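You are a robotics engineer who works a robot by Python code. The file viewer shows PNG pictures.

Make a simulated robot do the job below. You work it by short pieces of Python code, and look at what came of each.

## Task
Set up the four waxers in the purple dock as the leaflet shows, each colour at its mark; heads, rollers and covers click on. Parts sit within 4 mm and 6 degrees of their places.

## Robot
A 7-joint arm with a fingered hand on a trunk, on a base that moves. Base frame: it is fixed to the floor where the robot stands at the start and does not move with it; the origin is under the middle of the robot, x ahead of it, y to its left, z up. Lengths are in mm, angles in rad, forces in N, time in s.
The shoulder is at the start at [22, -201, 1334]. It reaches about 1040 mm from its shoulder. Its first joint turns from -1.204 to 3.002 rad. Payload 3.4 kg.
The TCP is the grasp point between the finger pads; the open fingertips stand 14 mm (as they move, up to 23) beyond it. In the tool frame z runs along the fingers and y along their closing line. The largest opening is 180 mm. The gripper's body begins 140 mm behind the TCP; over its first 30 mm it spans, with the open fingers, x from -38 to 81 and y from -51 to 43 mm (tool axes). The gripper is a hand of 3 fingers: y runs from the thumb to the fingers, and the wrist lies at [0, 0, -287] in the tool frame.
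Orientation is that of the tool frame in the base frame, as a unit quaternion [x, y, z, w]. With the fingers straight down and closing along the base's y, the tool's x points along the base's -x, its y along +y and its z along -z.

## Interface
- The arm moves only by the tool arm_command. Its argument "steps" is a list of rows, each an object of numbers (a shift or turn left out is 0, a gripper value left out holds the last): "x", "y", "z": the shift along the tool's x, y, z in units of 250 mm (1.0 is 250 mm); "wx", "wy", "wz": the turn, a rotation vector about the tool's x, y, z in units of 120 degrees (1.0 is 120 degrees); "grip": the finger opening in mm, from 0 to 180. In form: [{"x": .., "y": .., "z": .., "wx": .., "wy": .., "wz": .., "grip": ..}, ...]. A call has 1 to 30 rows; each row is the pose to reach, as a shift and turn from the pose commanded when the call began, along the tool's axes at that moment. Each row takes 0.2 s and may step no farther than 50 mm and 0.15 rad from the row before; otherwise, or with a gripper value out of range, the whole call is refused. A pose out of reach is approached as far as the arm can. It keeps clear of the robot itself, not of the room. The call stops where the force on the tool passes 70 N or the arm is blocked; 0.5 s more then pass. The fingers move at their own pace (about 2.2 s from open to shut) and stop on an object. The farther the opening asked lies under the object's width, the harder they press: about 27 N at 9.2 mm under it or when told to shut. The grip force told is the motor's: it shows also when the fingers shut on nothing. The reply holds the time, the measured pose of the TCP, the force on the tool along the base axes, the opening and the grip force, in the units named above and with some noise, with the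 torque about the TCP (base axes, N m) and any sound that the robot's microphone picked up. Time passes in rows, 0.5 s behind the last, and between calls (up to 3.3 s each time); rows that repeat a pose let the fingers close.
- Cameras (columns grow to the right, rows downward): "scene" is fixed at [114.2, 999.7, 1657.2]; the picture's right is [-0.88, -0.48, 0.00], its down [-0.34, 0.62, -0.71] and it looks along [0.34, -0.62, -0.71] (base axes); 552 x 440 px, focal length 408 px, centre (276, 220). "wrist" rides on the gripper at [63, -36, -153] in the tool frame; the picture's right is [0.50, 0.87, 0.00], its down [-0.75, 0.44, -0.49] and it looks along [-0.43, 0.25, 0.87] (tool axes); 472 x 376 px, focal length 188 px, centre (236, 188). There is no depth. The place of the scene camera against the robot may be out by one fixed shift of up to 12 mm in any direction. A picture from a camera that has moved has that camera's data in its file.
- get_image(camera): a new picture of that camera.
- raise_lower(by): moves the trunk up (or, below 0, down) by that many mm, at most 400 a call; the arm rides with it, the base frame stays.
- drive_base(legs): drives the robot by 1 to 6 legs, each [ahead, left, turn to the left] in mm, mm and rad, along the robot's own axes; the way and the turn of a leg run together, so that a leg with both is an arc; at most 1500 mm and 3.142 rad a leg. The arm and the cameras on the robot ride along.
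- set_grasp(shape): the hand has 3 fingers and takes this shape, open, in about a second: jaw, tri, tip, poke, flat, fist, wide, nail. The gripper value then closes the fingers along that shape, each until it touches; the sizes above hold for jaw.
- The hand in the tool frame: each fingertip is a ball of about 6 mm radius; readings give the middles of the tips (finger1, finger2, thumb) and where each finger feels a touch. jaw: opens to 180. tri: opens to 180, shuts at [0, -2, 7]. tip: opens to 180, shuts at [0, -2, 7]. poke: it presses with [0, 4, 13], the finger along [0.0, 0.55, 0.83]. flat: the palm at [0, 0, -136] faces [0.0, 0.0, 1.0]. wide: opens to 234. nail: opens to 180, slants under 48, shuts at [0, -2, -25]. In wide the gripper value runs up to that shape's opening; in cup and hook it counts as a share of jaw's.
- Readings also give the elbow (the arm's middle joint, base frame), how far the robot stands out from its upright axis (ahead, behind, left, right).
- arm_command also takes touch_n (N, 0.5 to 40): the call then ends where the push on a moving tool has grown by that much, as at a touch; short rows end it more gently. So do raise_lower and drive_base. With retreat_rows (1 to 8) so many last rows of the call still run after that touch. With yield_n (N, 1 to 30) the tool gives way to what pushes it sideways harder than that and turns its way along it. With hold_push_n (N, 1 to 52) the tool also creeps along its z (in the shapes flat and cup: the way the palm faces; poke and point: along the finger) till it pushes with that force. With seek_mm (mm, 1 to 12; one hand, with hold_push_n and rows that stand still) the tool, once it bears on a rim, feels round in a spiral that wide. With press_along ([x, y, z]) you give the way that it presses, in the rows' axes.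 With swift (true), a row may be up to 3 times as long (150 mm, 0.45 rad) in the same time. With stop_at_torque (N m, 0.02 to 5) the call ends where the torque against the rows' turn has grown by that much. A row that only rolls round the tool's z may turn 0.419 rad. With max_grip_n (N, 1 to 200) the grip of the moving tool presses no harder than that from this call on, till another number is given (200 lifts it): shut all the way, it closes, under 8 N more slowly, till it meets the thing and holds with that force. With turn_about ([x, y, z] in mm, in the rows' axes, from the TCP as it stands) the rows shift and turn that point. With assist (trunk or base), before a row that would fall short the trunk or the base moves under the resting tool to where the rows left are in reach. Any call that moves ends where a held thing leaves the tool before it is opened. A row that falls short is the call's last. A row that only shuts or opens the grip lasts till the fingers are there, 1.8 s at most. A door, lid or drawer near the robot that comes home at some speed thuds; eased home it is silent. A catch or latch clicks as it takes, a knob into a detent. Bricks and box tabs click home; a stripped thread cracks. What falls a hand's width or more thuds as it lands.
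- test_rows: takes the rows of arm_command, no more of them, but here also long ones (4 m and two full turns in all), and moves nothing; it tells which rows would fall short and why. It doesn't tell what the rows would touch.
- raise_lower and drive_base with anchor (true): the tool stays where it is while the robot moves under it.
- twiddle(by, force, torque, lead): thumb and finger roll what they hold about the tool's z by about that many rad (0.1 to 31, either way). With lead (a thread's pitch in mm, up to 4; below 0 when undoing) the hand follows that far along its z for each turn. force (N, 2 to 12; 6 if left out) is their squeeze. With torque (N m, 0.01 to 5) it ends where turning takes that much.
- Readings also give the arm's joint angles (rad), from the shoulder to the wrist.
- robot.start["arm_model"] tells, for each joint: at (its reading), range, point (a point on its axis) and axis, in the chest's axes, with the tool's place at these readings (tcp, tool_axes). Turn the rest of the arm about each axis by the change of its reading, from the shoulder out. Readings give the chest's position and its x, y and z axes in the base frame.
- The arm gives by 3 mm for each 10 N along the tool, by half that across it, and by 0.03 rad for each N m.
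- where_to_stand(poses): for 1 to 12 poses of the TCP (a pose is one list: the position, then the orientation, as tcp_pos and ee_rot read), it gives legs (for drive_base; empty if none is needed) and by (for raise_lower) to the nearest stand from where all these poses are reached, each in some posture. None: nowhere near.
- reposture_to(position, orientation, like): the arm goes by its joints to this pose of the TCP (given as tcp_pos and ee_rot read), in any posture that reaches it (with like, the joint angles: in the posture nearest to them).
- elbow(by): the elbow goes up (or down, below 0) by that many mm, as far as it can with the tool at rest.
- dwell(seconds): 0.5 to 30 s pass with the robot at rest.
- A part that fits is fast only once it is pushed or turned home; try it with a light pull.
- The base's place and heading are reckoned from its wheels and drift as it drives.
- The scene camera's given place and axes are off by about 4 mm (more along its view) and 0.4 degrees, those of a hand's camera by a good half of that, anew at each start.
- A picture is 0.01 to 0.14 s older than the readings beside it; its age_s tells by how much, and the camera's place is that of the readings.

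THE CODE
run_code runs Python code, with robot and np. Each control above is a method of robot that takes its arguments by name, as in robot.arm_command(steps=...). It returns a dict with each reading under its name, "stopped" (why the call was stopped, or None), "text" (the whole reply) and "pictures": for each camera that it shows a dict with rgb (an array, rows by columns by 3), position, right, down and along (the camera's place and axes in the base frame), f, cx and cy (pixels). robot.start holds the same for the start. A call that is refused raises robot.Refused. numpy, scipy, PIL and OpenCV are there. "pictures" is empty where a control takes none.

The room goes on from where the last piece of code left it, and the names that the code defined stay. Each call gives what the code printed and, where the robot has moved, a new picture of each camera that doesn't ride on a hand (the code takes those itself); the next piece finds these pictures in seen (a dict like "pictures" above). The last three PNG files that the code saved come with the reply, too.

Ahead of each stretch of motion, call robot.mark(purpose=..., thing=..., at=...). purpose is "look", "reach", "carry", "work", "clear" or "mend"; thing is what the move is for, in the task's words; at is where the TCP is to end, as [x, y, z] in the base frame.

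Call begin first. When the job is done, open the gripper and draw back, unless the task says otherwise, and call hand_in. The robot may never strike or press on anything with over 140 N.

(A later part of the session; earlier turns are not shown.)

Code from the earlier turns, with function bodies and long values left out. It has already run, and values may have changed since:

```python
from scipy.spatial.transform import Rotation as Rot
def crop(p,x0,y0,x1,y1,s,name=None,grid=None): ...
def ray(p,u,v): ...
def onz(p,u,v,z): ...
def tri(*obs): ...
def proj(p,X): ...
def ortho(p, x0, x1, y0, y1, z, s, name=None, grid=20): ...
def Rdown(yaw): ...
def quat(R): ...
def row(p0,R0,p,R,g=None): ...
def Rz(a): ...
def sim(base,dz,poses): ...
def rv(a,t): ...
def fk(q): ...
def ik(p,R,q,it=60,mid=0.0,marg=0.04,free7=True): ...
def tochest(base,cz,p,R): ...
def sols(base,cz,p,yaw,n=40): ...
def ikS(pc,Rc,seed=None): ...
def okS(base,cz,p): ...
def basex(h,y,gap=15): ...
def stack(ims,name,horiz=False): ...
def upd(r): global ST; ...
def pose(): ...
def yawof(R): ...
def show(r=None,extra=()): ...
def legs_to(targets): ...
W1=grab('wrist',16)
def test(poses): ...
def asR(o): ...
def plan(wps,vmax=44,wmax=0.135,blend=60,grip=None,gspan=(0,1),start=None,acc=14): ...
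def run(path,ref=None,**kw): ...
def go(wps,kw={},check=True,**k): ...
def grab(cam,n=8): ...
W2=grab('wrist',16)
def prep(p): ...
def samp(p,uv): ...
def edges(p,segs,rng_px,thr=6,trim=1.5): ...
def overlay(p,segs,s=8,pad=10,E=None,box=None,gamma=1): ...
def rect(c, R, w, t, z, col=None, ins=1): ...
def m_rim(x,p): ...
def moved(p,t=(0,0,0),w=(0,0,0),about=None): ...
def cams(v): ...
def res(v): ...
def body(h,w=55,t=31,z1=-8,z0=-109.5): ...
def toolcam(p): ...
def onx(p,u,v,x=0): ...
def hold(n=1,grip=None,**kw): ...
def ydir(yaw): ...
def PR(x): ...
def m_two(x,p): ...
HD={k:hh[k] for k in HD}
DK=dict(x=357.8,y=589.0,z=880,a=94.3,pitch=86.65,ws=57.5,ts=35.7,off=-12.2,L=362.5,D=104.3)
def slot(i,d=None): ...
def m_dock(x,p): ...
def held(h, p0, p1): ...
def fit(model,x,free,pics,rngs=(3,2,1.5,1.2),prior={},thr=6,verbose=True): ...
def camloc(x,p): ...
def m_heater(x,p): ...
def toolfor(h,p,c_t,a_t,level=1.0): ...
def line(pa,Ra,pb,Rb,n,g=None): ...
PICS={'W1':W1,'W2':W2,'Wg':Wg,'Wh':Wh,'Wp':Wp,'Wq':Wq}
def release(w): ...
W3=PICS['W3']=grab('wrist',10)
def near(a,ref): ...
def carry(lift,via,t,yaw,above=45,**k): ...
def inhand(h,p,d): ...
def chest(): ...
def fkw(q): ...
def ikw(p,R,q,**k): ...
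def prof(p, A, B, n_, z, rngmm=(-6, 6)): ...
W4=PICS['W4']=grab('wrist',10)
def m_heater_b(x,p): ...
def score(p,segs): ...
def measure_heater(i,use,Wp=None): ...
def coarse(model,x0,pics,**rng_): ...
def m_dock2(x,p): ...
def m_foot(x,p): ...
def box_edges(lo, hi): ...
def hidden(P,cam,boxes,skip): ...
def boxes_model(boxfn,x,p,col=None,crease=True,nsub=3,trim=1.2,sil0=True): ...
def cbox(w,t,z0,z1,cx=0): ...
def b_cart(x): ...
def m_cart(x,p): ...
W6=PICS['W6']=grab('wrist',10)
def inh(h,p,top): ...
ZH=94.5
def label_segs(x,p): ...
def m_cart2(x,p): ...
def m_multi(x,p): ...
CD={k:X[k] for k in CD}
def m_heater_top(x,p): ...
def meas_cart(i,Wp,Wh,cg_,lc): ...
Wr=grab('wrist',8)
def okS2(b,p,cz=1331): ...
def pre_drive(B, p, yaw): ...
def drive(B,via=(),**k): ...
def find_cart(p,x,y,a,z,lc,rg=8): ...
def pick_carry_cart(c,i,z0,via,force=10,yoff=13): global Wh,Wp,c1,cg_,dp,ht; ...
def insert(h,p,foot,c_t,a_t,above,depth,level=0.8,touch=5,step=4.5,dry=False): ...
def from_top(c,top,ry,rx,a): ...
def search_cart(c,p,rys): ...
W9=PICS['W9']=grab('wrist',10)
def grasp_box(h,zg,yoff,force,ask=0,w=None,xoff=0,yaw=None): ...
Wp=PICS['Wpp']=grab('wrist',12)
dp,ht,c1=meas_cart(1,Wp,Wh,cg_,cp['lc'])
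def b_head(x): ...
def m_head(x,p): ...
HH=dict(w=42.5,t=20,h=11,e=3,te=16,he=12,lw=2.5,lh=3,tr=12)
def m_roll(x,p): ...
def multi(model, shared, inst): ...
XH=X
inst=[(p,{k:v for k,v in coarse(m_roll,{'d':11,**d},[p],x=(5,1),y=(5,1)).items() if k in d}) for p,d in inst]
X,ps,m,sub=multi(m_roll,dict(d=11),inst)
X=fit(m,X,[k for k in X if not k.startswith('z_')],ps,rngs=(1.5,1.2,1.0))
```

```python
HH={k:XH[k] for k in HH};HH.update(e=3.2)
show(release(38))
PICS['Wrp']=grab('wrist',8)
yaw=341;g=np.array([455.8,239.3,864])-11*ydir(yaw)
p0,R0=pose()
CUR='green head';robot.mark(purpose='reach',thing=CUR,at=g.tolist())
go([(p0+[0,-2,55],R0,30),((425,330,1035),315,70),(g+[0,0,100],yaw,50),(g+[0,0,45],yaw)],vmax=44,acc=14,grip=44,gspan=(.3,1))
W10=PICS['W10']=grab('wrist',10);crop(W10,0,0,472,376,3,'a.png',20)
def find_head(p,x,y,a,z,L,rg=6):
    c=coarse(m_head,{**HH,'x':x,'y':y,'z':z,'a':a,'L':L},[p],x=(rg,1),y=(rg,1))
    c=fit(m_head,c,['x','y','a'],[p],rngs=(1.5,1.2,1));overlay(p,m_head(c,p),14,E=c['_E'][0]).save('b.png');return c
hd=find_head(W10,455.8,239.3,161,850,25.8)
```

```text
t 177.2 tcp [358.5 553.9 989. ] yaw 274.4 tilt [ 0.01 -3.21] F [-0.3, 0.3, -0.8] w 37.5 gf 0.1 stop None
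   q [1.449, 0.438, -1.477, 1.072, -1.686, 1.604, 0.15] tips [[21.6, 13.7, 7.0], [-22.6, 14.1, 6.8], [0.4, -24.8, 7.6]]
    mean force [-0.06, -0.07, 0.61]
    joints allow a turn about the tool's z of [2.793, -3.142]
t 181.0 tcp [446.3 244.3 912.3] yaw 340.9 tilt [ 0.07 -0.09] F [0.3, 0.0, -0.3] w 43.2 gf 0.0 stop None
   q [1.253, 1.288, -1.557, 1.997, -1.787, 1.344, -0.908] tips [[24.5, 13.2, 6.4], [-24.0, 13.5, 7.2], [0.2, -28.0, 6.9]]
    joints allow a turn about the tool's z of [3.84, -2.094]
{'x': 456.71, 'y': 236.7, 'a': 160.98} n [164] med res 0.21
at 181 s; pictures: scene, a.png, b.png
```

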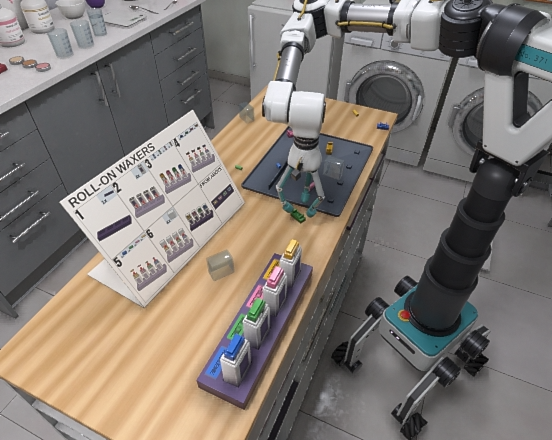

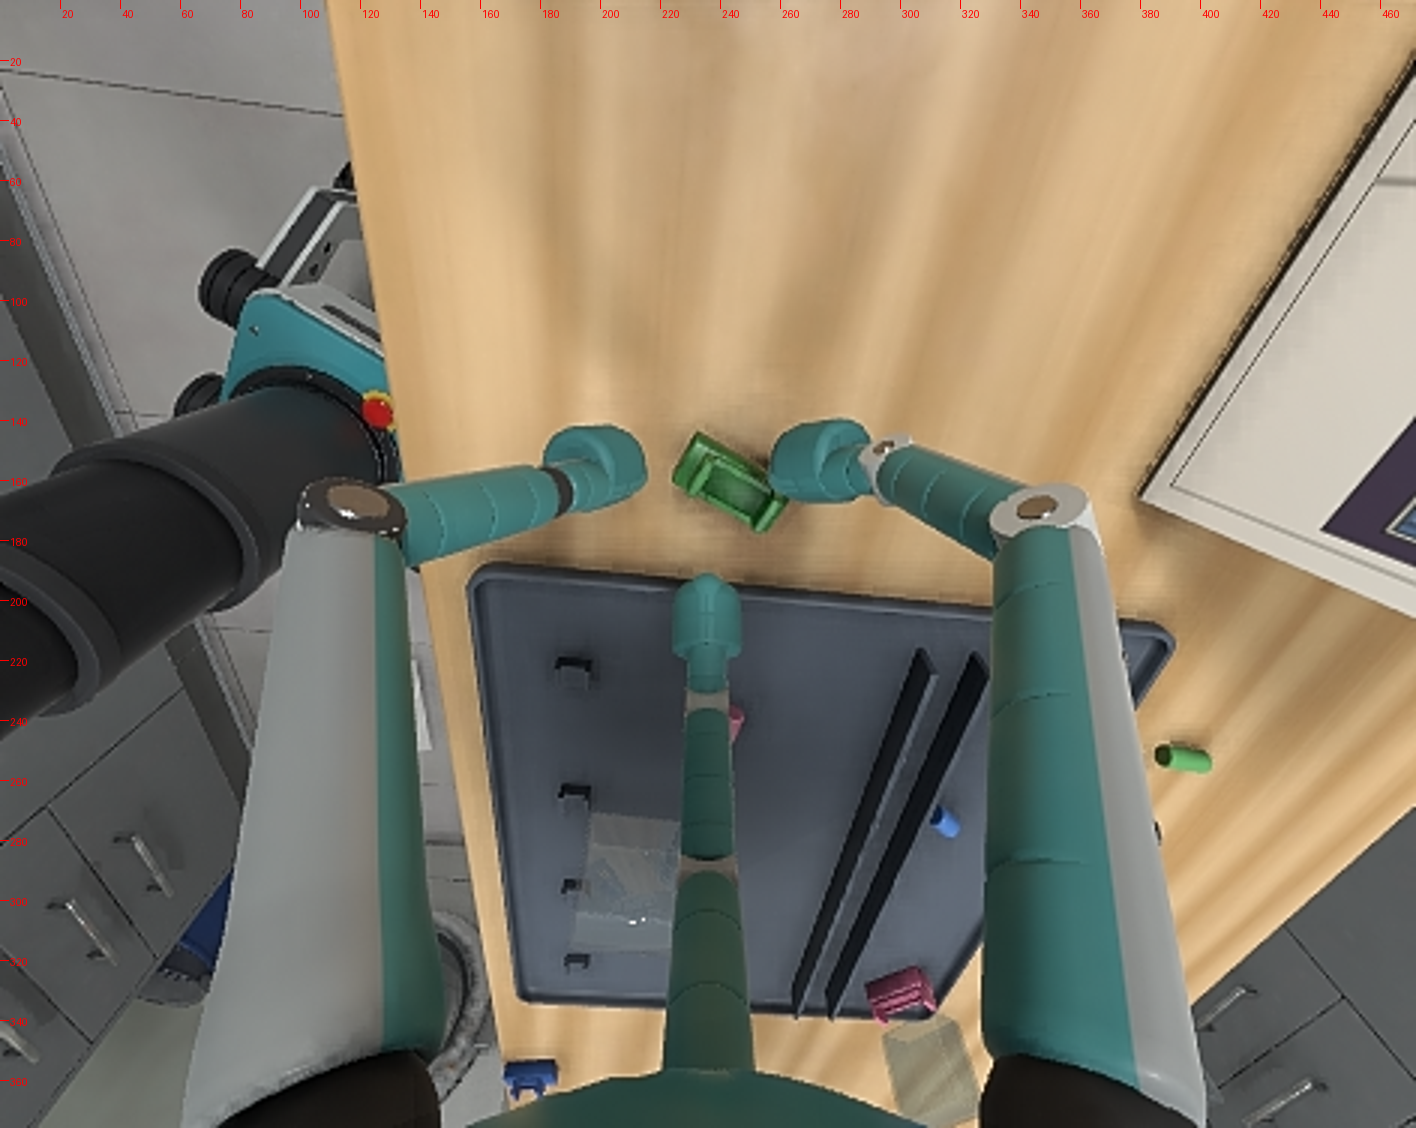

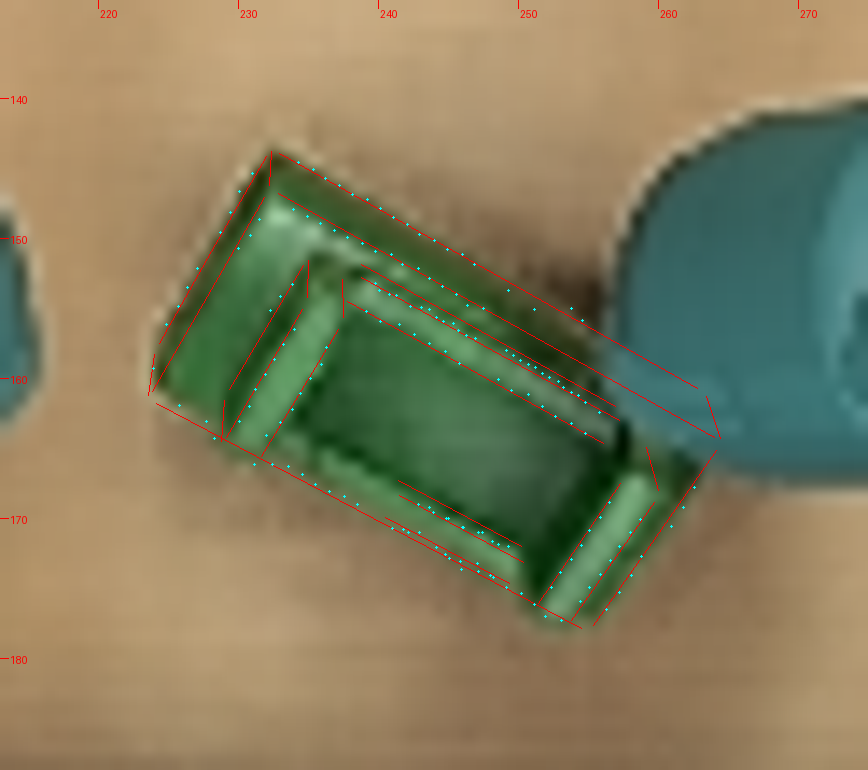

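```python
def grasp_low(h,zs,yoff,force,ask,xoff=0,yaw=None,up=0.8,w=None):
    p0,R0=pose();yaw=near(h['a'],yawof(R0)) if yaw is None else yaw;R=Rdown(yaw)
    g=np.array([h['x'],h['y'],zs+13])-R@[xoff,yoff,0]
    pa=g+[0,0,max(8,(p0[2]-g[2])*0.55)];n=int(np.ceil((p0[2]-pa[2])/5))
    path=line(p0,R0,pa,R,n,w)+line(pa,R,g+[0,0,4],R,int(np.ceil((pa[2]-g[2]-4)/5)))+line(g+[0,0,4],R,g-[0,0,5],R,4)
    r=run(path,touch_n=2);show(r);print('aim',g)
    zt=r['tcp_pos'][2]
    r=upd(robot.arm_command(steps=[dict(z=-up/250),dict(z=-up/250,grip=float(ask))],max_grip_n=force));show(r)
    p=grab('wrist',8);p['ztouch']=zt;return p
Wh=PICS['Whg']=grasp_low(hd,850,11,25,12)
def fit_held_head(h0,p,rg=4):
    c=coarse(m_head,h0,[p],x=(rg,1),y=(rg,1),a=(3,1.5))
    c=fit(m_head,c,['x','y','a','rx','ry'],[p],rngs=(1.5,1.2,1),prior={'rx':1.5,'ry':1.5});inh(c,p,11);return c
hh_=fit_held_head({**hd,'z':Wh['ztouch']-13.3,'rx':0,'ry':0},Wh)
overlay(Wh,m_head(hh_,Wh),14,E=hh_['_E'][0]).save('b.png')
```

```text
t 184.0 tcp [446.9 238.  862.7] yaw 340.9 tilt [ 0.07 -0.09] F [0.4, 0.5, 0.7] w 44.3 gf 0.1 stop stopped in row 13: the force on the tool changed by as much as was asked; the commanded pose now lies on the row's line, as far along as the tool got
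   q [1.175, 1.262, -1.587, 1.95, -1.848, 1.255, -0.909] tips [[24.5, 13.2, 6.4], [-24.0, 13.5, 7.2], [-0.2, -29.1, 7.1]]
    touch [None, [-23.7, 14.0, 15.2], None]
    joints allow a turn about the tool's z of [3.84, -2.094]
    stopped in row 13 the force on the tool changed by as much as was asked; the commanded pose now lies on the row's line, as far along as the tool got
aim [446.31 240.29 863.  ]
t 185.6 tcp [446.8 239.5 865.9] yaw 340.9 tilt [ 0.13 -0.19] F [-0.4, -0.4, 1.8] w 20.5 gf 24.8 stop None
   q [1.176, 1.262, -1.585, 1.953, -1.85, 1.26, -0.904] tips [[11.9, 3.9, 5.5], [-11.2, 4.6, 5.3], [-0.2, -6.0, 2.7]]
    touch [[9.8, 4.5, 7.3], [-9.9, 5.6, 8.3], [0.2, -2.9, 3.2]]
    joints allow a turn about the tool's z of [3.84, -2.094]
{'x': 461.96, 'y': 231.99, 'a': 166.48, 'rx': 0.66, 'ry': 3.71} n [112] med res 0.16
foot [-2.11 16.73 16.56] top [-2.08 16.04  5.58] world foot [461.96 231.99 849.4 ]
at 186 s; pictures: scene, b.png
```

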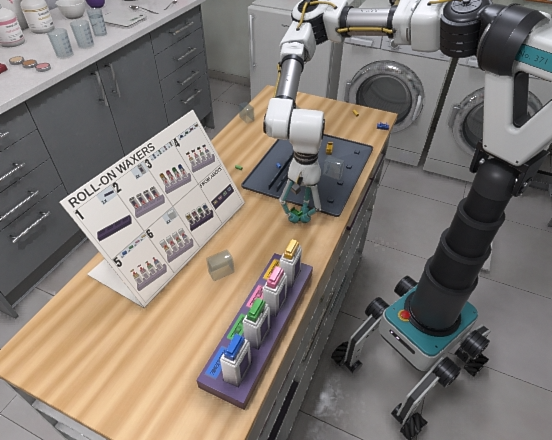

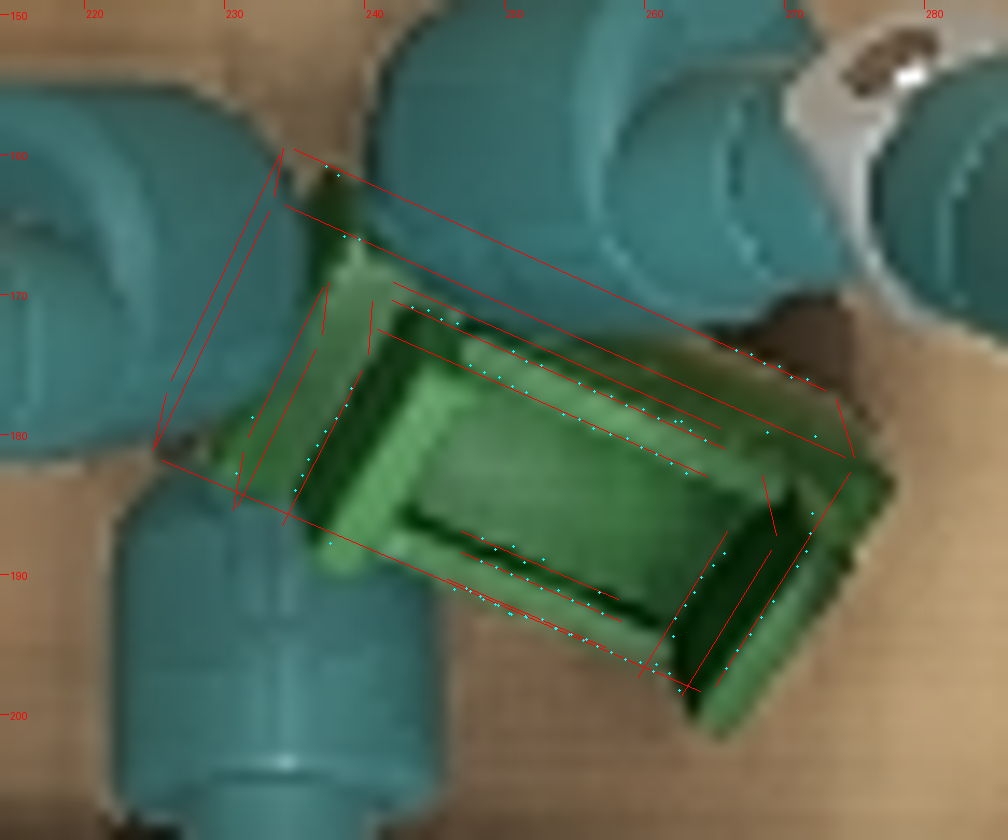

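```python
def search_head(h0,p,rys=np.arange(-20,21,4),ys=(-6,6.1,1.5),zs=(0,3,6),das=(-4,0,4),xs=(-2,0,2)):
    best=[];Rt=p['R']
    for ry in rys:
      for da in das:
        for dz in zs:
          for dy in np.arange(*ys):
            for dx in xs:
              y=dict(h0);d=Rt@[dx,dy,0];y.update(x=h0['x']+d[0],y=h0['y']+d[1],z=h0['z']+dz,ry=ry,rx=0,a=h0['a']+da)
              best.append((score(p,m_head(y,p)),y))
    best.sort(key=lambda a:-a[0]);return best
c=Wh['tcp']+Wh['R']@[0,18,16]
h0={**hd,'x':c[0],'y':c[1],'z':850,'a':163}
bs=search_head(h0,Wh,rys=np.arange(-20,1,4),xs=(-1,1),das=(-3,0,3))
print([(round(s),round(y['ry']),round(y['z'])) for s,y in bs[:6]])
hh_=fit(m_head,bs[0][1],['x','y','z','a','rx','ry'],[Wh],rngs=(1.5,1.2,1),prior={'z':1.5,'rx':3});inh(hh_,Wh,11)
Sq=grab('scene',8)
stack([overlay(Wh,m_head(hh_,Wh),14,E=hh_['_E'][0]),crop(Sq,275,190,325,235,14,None,10)],'b.png',True)
```

```text
[(105, 0, 853), (103, -4, 850), (103, -4, 853), (102, 0, 850), (102, -4, 850), (99, 0, 850)]
{'x': 464.19, 'y': 232.46, 'z': 851.82, 'a': 163.33, 'rx': 0.45, 'ry': -4.37} n [112] med res 0.14
foot [-0.94 18.69 14.14] top [-0.85 19.56  3.18] world foot [464.19 232.46 851.82]
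at 186 s; pictures: b.png
```

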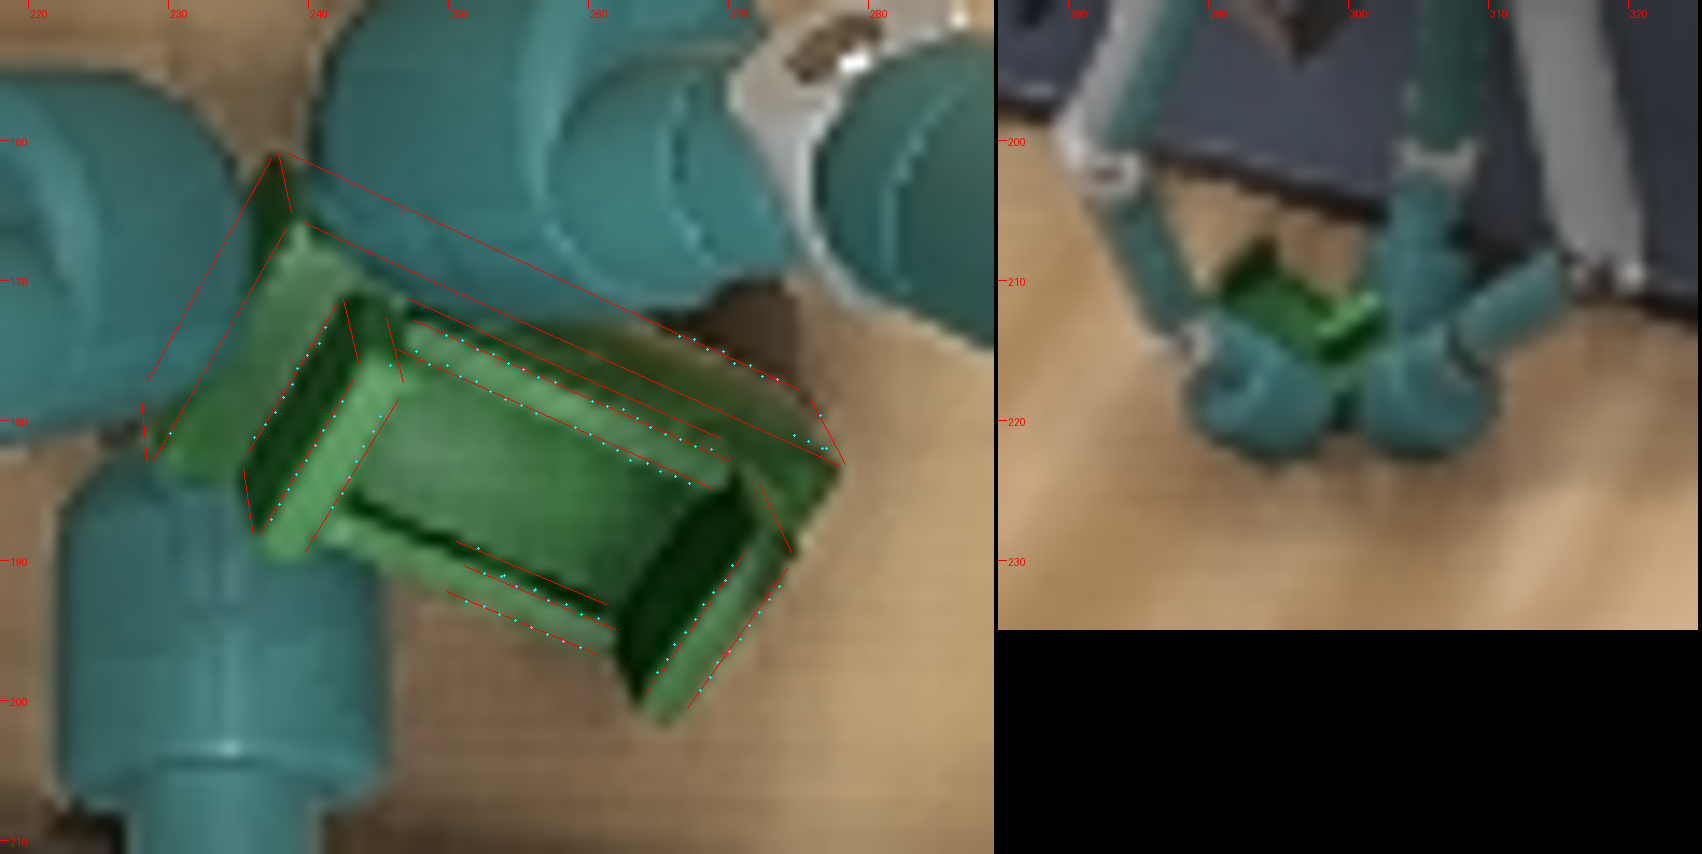

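```python
ZS=105.5  # cartridge shoulder over dock top
def hover_pose(i,f,off=(-6,-26,43)):
    return slot(i)+[0,0,ZS]-Rdown(274.4)@np.array(f)+np.array(off)
t=hover_pose(2,[-1,18.7,14.1]);p0,R0=pose()
robot.mark(purpose='carry',thing=CUR,at=[float(v) for v in hover_pose(2,[-1,18.7,14.1],(0,0,0))])
r=upd(robot.arm_command(steps=[dict(x=0.)],max_grip_n=10));show(r)
go([(p0+[0,0,70],R0,40),((420,380,1055),305,110),(t+[8,-45,8],278,40),(t,274.4)],vmax=42,acc=12)
Wp=PICS['Wphg']=grab('wrist',12);crop(Wp,190,85,320,215,9,'a.png',10)
```

```text
t 186.5 tcp [446.2 239.6 865.1] yaw 340.9 tilt [ 0.07 -0.09] F [0.5, 0.1, -0.2] w 18.7 gf 11.2 stop None
   q [1.175, 1.262, -1.585, 1.951, -1.848, 1.258, -0.906] tips [[11.6, 5.4, 6.1], [-12.3, 5.2, 5.6], [-0.1, -7.6, 4.0]]
    mean force [-0.29, -0.36, 0.41]
    touch [[9.6, 5.9, 6.0], [-9.7, 6.3, 6.1], [0.1, -2.9, 4.3]]
    joints allow a turn about the tool's z of [3.84, -2.094]
t 190.1 tcp [ 346.6  620.1 1045.2] yaw 274.7 tilt [0.11 0.23] F [0.9, -0.2, 0.4] w 18.7 gf 10.0 stop None
   q [1.511, 0.281, -1.4, 0.822, -1.73, 1.634, 0.042] tips [[12.8, 6.5, 5.3], [-12.3, 5.2, 5.6], [-0.1, -7.6, 4.0]]
    touch [[10.3, 6.2, 6.3], [-10.4, 5.4, 5.4], [-0.2, -2.7, 5.6]]
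    joints allow a turn about the tool's z of [2.967, -2.967]
at 190 s; pictures: scene, a.png
```

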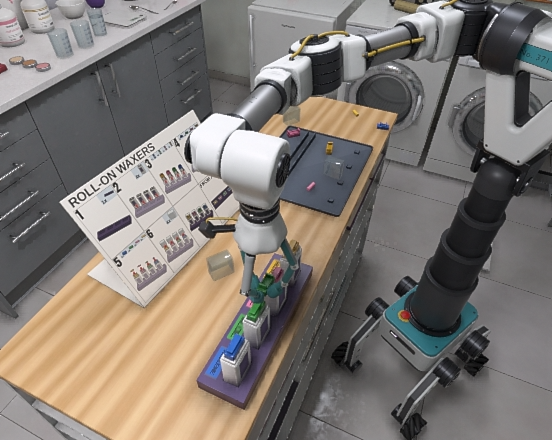

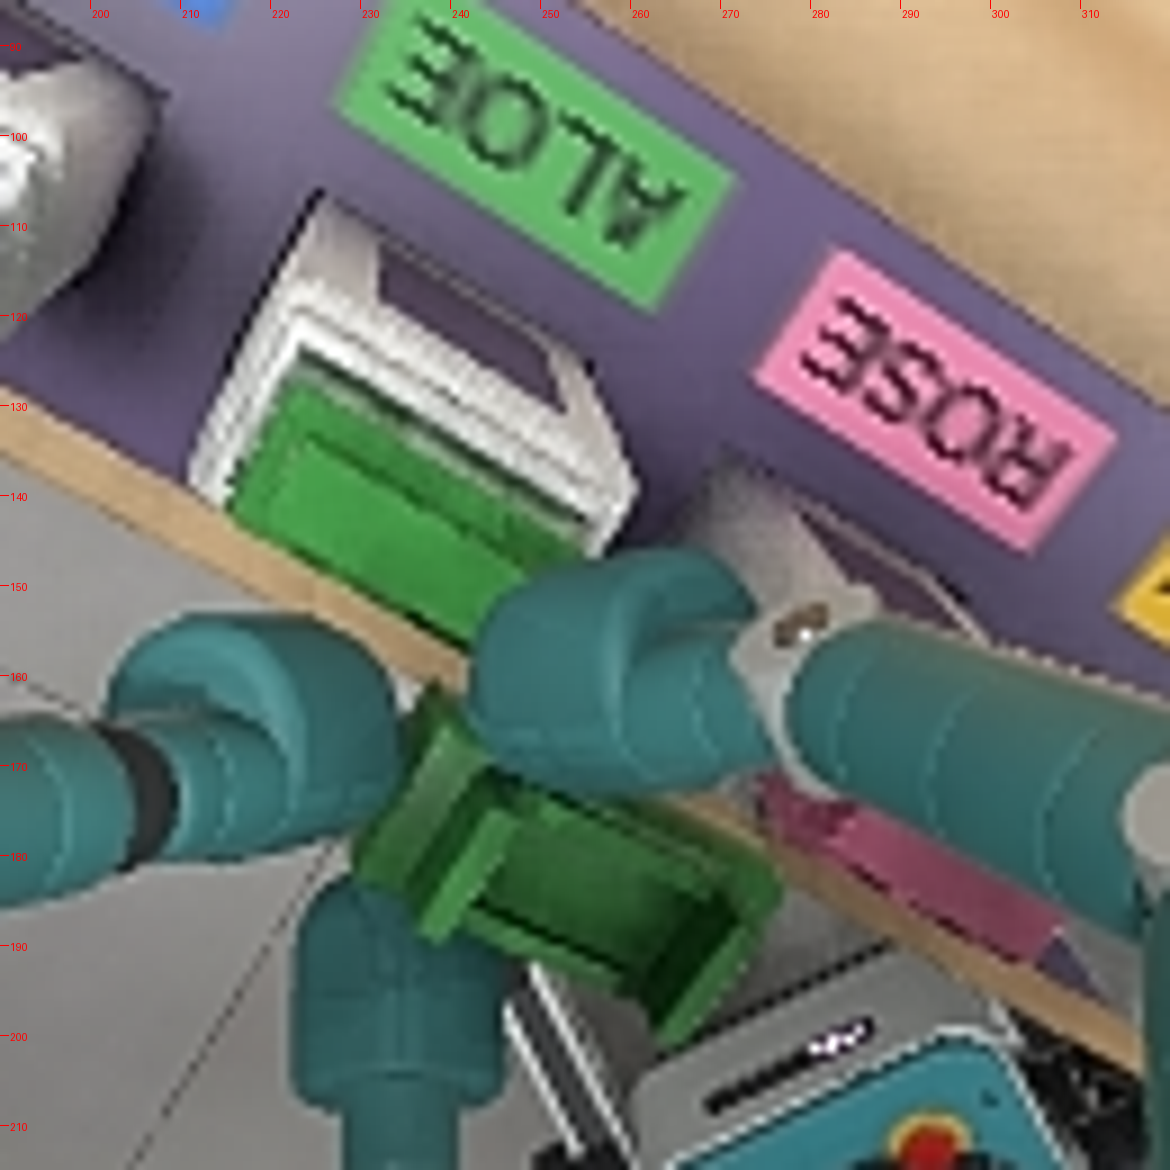

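```python
def b_ctop(x): return [cbox(x['w'],x['t'],-10,0),cbox(x['wn'],x['tn'],0,x['hn'])]
def m_ctop(x,p):
    c,R=PR(x)
    return [s for s in boxes_model(b_ctop,x,p,nsub=2,trim=1.0)]
def m_stack(x,p):
    h={**HD,'x':x['hx'],'y':x['hy'],'z':x['hz'],'a':x['ha'],'use':x['use']}
    c={**x,'z':x['hz']+x['dz']}
    if '_all' in x:
        a=x['_all'];h['_all']={**HD,'x':a['hx'],'y':a['hy'],'z':a['hz'],'a':a['ha']};c['_all']={**a,'z':a['hz']+a['dz']}
    return m_heater_top(h,p)+m_ctop(c,p)
ims=[]
for p,i in ((PICS['Wrg'],2),(Wr,3),(PICS['Wrp'],1),(Wp,3),(Wp,2),(Wp,0)):
    d=fit(m_dock2,{**DK,'use':()},['x','y','z','a'],[p],rngs=(4,3,2,1.2));s=slot(i,d)
    x0={**CD,'hx':s[0],'hy':s[1],'hz':s[2]+ZH,'ha':d['a'],'x':s[0],'y':s[1],'z':0,'a':d['a'],'dz':11,'use':(1,2,3,5,6,7,8,9,10,11)}
    x=fit(m_stack,x0,['hx','hy','hz','ha','x','y','a','dz'],[p],rngs=(1.5,1.2),prior={'hx':1,'hy':1,'hz':1,'x':1.5,'y':1.5,'a':1,'ha':1})
    print('   slot',s,'heater over dock',x['hz']-s[2])
    ims.append(overlay(p,m_stack(x,p),7,4,E=x['_E'][0]))
stack(ims[:3],'a.png',True);stack(ims[3:],'b.png',True)
```

```text
{'x': 358.62, 'y': 583.67, 'z': 882.4, 'a': 94.33} n [696] med res 0.10
{'hx': 356.98, 'hy': 627.68, 'hz': 976.66, 'ha': 94.05, 'x': 356.62, 'y': 627.82, 'a': 93.87, 'dz': 14.24} n [348] med res 0.17
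   slot [355.34 626.88 882.4 ] heater over dock 94.26573321254045
{'x': 357.93, 'y': 582.0, 'z': 882.42, 'a': 94.45} n [471] med res 0.09
{'hx': 349.05, 'hy': 713.34, 'hz': 976.94, 'ha': 94.46, 'x': 349.32, 'y': 712.77, 'a': 94.23, 'dz': 15.96} n [321] med res 0.16
   slot [347.84 711.58 882.42] heater over dock 94.52082434826252
{'x': 357.16, 'y': 585.76, 'z': 882.79, 'a': 94.32} n [832] med res 0.10
{'hx': 361.39, 'hy': 543.17, 'hz': 976.96, 'ha': 94.39, 'x': 360.77, 'y': 542.13, 'a': 94.33, 'dz': 13.2} n [365] med res 0.20
   slot [360.42 542.55 882.79] heater over dock 94.17502936049777
{'x': 357.88, 'y': 584.36, 'z': 881.78, 'a': 94.42} n [694] med res 0.09
{'hx': 348.9, 'hy': 712.37, 'hz': 976.82, 'ha': 94.39, 'x': 348.55, 'y': 712.34, 'a': 94.2, 'dz': 14.74} n [350] med res 0.16
   slot [347.87 713.95 881.78] heater over dock 95.03876966822963
{'x': 357.88, 'y': 584.36, 'z': 881.78, 'a': 94.42} n [694] med res 0.09
{'hx': 355.56, 'hy': 627.25, 'hz': 976.31, 'ha': 94.21, 'x': 354.72, 'y': 628.16, 'a': 93.95, 'dz': 13.3} n [274] med res 0.14
   slot [354.55 627.56 881.78] heater over dock 94.52869499152393
{'x': 357.88, 'y': 584.36, 'z': 881.78, 'a': 94.42} n [694] med res 0.09
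{'hx': 368.39, 'hy': 454.65, 'hz': 976.38, 'ha': 94.43, 'x': 367.22, 'y': 454.82, 'a': 94.36, 'dz': 3.66} n [14] med res 0.15
   slot [367.9  454.77 881.78] heater over dock 94.60356838883911
at 190 s; pictures: a.png, b.png
```

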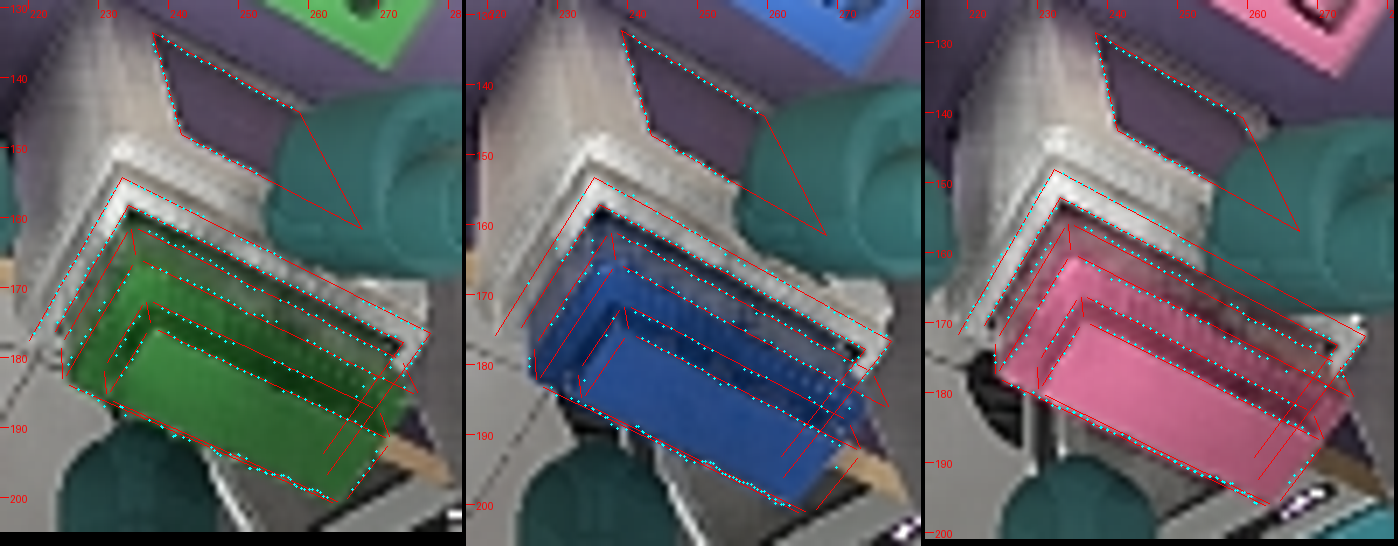

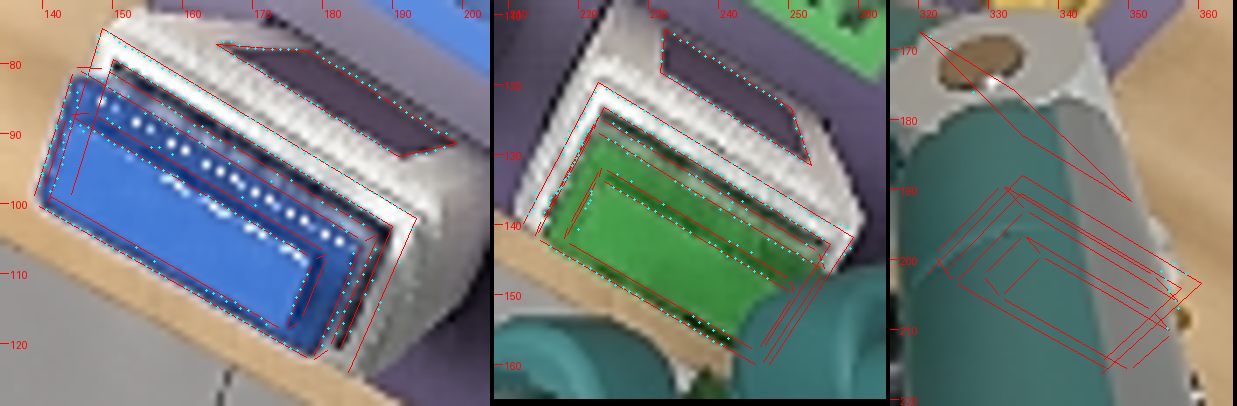

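```python
def m_ctop(x,p):
    c,R=PR(x);x0=x.get('_all',x);c0,R0=PR(x0)
    S0_=boxes_model(b_ctop,x0,p,nsub=2,trim=1.0);S=boxes_model(b_ctop,x,p,nsub=2,trim=1.0) if x0 is not x else S0_
    return [s if min((R0.T@(a[0]-c0))[2],(R0.T@(a[1]-c0))[2])>-0.5 else None for s,a in zip(S,S0_)]
def meas_neck(p,i,use=(1,2,3,5,6,7,8,9,10,11)):
    d=fit(m_dock2,{**DK,'use':()},['x','y','z','a'],[p],rngs=(4,3,2,1.2));s=slot(i,d)
    x0={**CD,'hx':s[0],'hy':s[1],'hz':s[2]+ZH,'ha':d['a'],'x':s[0],'y':s[1],'z':0,'a':d['a'],'dz':14,'use':use}
    x=fit(m_stack,x0,['hx','hy','hz','ha','x','y','a','dz'],[p],rngs=(1.5,1.2),prior={'hx':1,'hy':1,'hz':.5,'x':1.5,'y':1.5,'a':1,'ha':1,'dz':.3})
    x['z']=x['hz']+x['dz'];print('   slot',s)
    return d,x
dp,nk=meas_neck(Wp,2)
h0=held(hh_,Wh,Wp)
h1_=coarse(m_head,h0,[Wp],x=(2,1),y=(2,1),ry=(4,2))
for pz in (0.3,2):
    hp_=fit(m_head,h1_,['x','y','z','a','rx','ry'],[Wp],rngs=(1.5,1.2,1),prior={'z':pz,'rx':3});inh(hp_,Wp,11)
Sq=grab('scene',8)
stack([overlay(Wp,m_head(hp_,Wp),14,E=hp_['_E'][0]),crop(Sq,235,270,285,325,14,None,10)],'b.png',True)
```

```text
{'x': 357.88, 'y': 584.36, 'z': 881.78, 'a': 94.42} n [694] med res 0.09
{'hx': 355.55, 'hy': 627.24, 'hz': 976.24, 'ha': 94.21, 'x': 354.85, 'y': 627.72, 'a': 94.02, 'dz': 13.98} n [246] med res 0.14
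   slot [354.55 627.56 881.78]
{'x': 345.24, 'y': 601.25, 'z': 1030.97, 'a': 94.91, 'rx': 4.67, 'ry': -5.09} n [111] med res 0.18
foot [-2.93 18.73 14.15] top [-2.01 19.66  3.23] world foot [ 345.24  601.25 1030.97]
{'x': 345.11, 'y': 601.08, 'z': 1030.62, 'a': 95.02, 'rx': 4.64, 'ry': -4.98} n [112] med res 0.19
foot [-3.07 18.89 14.5 ] top [-2.16 19.8   3.57] world foot [ 345.11  601.08 1030.62]
at 190 s; pictures: b.png
```

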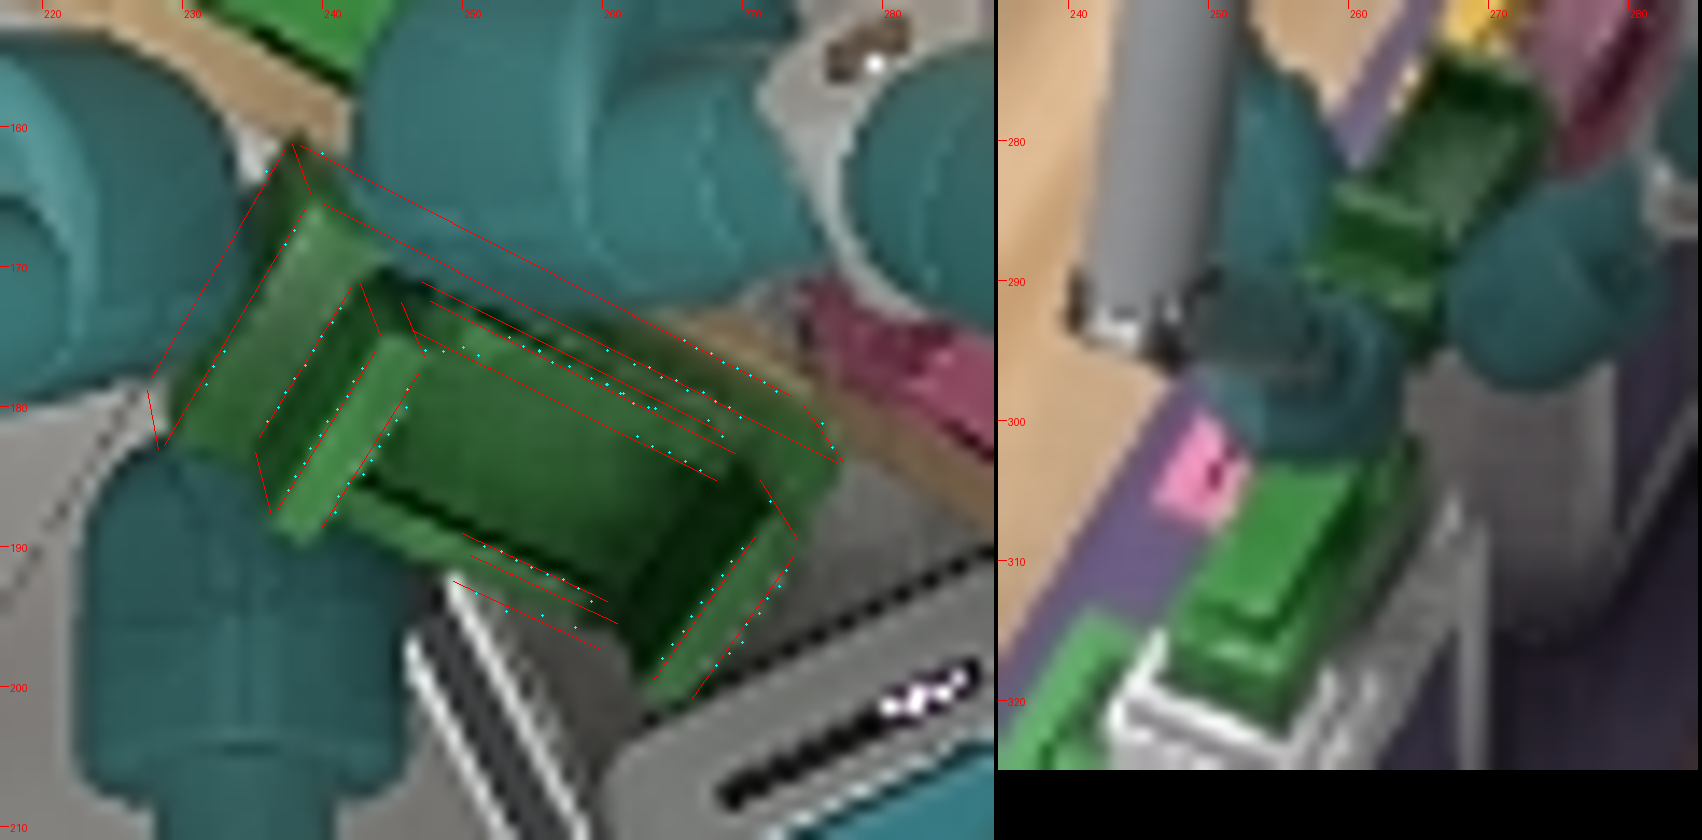

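```python
inst=[(W10,dict(x=456.7,y=236.7,z=849.5,a=161,L=25.8)),(W9,dict(x=662,y=-127.6,z=853,a=50,L=35.8)),(W2,dict(x=512.3,y=-101.6,z=853,a=108.6,L=35.8)),(PICS['Wp'],dict(x=455.4,y=239.4,z=850,a=160.5,L=26))]
X,ps,m,sub=multi(m_head,HH,inst)
ps[0]['wt']=2
X=fit(m,X,[k for k in X if not k.startswith('z_')],ps,rngs=(1.2,1.0),prior={'lw':.5,'lh':1,'e':.5})
HH2={k:X[k] for k in HH}
for rxp in (0.3,3):
    h_=fit(m_head,{**hp_,**HH2,'L':X['L_0'],'rx':0,'x':hp_['x']+.8},['x','y','z','a','rx','ry'],[Wp],rngs=(1.5,1.2,1),prior={'z':2,'rx':rxp});inh(h_,Wp,11)
    if rxp<1:hA=h_
stack([overlay(W10,m_head({**sub(X,0)},W10),16,4,E=X['_E'][0]),overlay(Wp,m_head(hA,Wp),16,4,E=hA['_E'][0])],'a.png',True)
stack([crop(W10,220,139,270,183,16),crop(Wp,222,156,282,206,16)],'b.png',True)
```

```text
{'w': 43.38, 't': 20.07, 'h': 11.13, 'e': 3.13, 'te': 15.12, 'he': 9.9, 'lw': 2.15, 'lh': 3.06, 'tr': 12.37, 'x_0': 456.84, 'y_0': 236.57, 'a_0': 160.52, 'L_0': 25.78, 'x_1': 661.96, 'y_1': -127.58, 'a_1': 50.1, 'L_1': 36.25, 'x_2': 512.48, 'y_2': -101.6, 'a_2': 108.72, 'L_2': 36.37, 'x_3': 455.43, 'y_3': 239.59, 'a_3': 160.62, 'L_3': 26.9} n [145, 211, 245, 100] med res 0.21
{'x': 346.74, 'y': 601.8, 'z': 1031.41, 'a': 92.6, 'rx': 0.09, 'ry': -5.72} n [105] med res 0.31
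foot [-1.39 18.31 13.72] top [-1.39 19.36  2.77] world foot [ 346.74  601.8  1031.41]
{'x': 345.43, 'y': 601.13, 'z': 1030.85, 'a': 94.68, 'rx': 4.42, 'ry': -4.87} n [100] med res 0.18
foot [-2.75 18.87 14.27] top [-1.88 19.76  3.35] world foot [ 345.43  601.13 1030.85]
at 190 s; pictures: a.png, b.png
```

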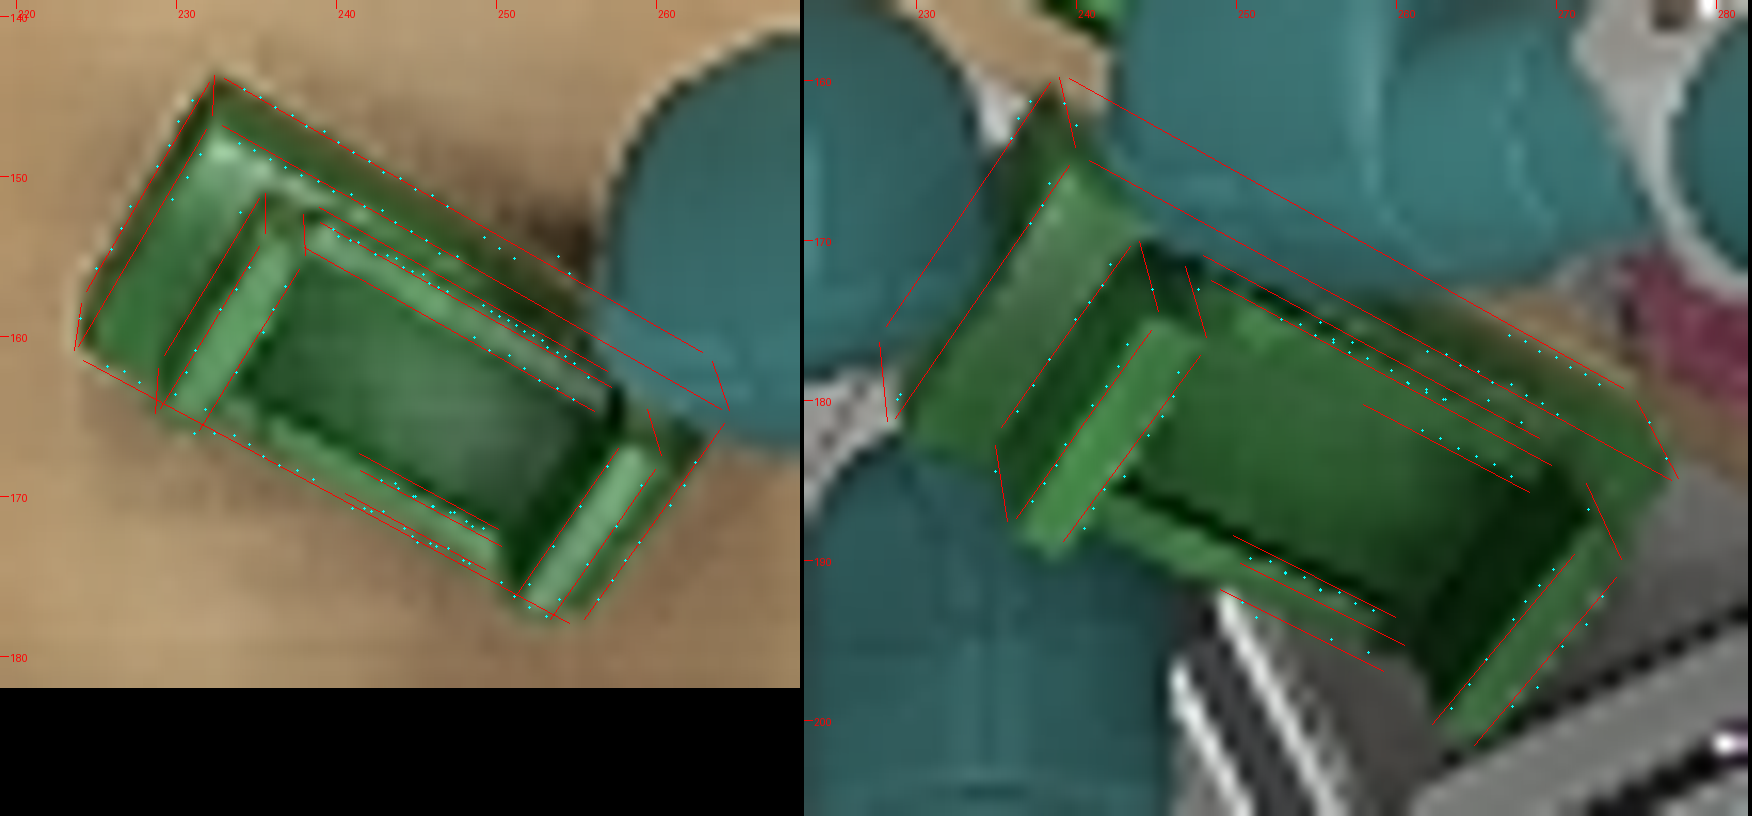

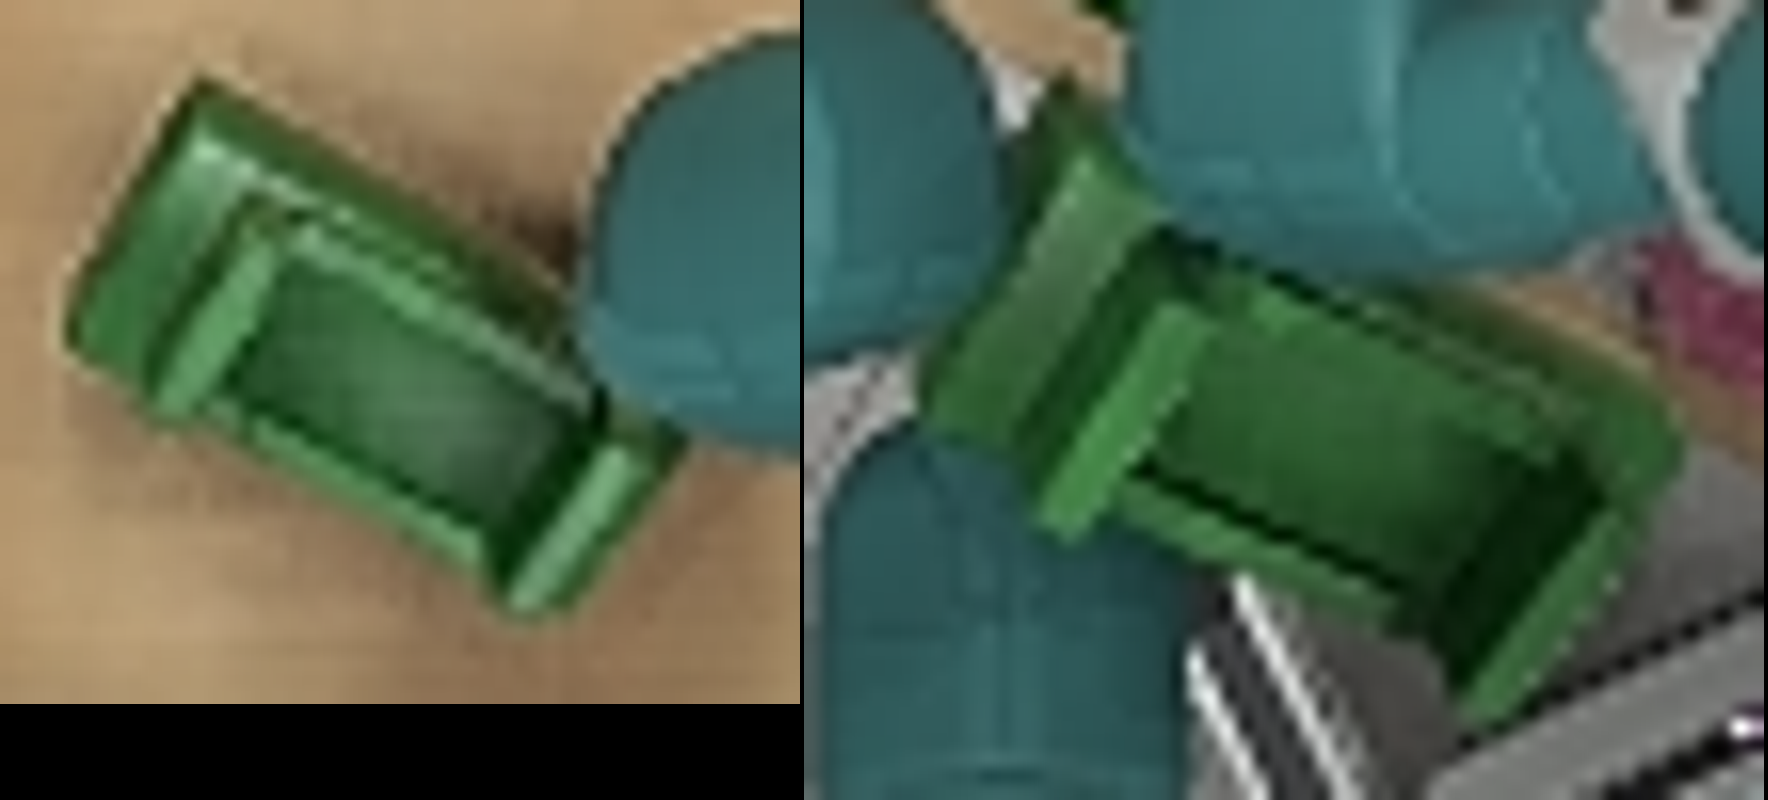

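```python
HH=dict(HH2);hp_=h_
def pose_for(h,p,foot,c_t,a_t,level=1.0):
    c,R=PR(h)
    if abs((a_t-h['a']+180)%360-180)>90:a_t+=180
    Rt=Rz(a_t)@Rot.from_rotvec((1-level)*np.radians([h.get('rx',0),h.get('ry',0),0])).as_matrix()
    D=Rt@R.T;f=c+R@np.array(foot,float)
    return np.array(c_t)+D@(p['tcp']-f),D@p['R']
pa,Ra=pose_for(hp_,Wp,[0,0,0],[nk['x'],nk['y'],nk['z']+7.5+3],nk['a'],0.85)
go([(pa+[0,0,12],Ra,12),(pa,Ra)],vmax=14,wmax=.05,acc=6)
Wq=PICS['Wqhg']=grab('wrist',12);Sq=grab('scene',8)
dq,nq=meas_neck(Wq,2,use=(8,9,10,11))
hq=fit(m_head,held(hp_,Wp,Wq),['x','y','z','a','rx','ry'],[Wq],rngs=(1.5,1.2,1),prior={'z':1,'rx':3});inh(hq,Wq,11)
n_=dict(nk);[n_.update({k:nk[k]+dq[k]-dp[k]}) for k in 'xyz'];print('neck by dock',[round(n_[k],2) for k in 'xyz'])
stack([overlay(Wq,m_head(hq,Wq)+m_ctop(n_,Wq),12,box=(215,135,290,210)),crop(Sq,228,285,283,340,14,None,10)],'a.png',True)
crop(Wq,215,135,290,210,12,'b.png',10)
```

```text
t 192.5 tcp [ 355.   646.1 1015.8] yaw 273.9 tilt [ 4.03 -3.75] F [-0.5, -0.4, -0.1] w 19.7 gf 9.8 stop None
   q [1.513, 0.079, -1.449, 0.445, -1.78, 1.625, -0.113] tips [[13.7, 5.7, 5.7], [-12.3, 5.2, 5.6], [-0.1, -7.6, 4.0]]
    touch [[9.8, 6.1, 6.1], [-9.9, 6.2, 6.3], [0.6, -3.1, 4.7]]
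    joints allow a turn about the tool's z of [3.142, -2.793]
{'x': 358.75, 'y': 584.38, 'z': 883.02, 'a': 94.36} n [698] med res 0.10
{'hx': 356.45, 'hy': 628.08, 'hz': 977.48, 'ha': 94.25, 'x': 356.11, 'y': 626.77, 'a': 94.42, 'dz': 14.0} n [56] med res 0.12
   slot [355.45 627.58 883.02]
{'x': 355.02, 'y': 627.17, 'z': 1002.5, 'a': 94.69, 'rx': 2.02, 'ry': -0.36} n [115] med res 0.19
foot [-2.22 17.91 14.48] top [-1.11 18.75  3.56] world foot [ 355.02  627.17 1002.5 ]
neck by dock [np.float64(355.71), np.float64(627.74), np.float64(991.46)]
at 192 s; pictures: scene, a.png, b.png
```

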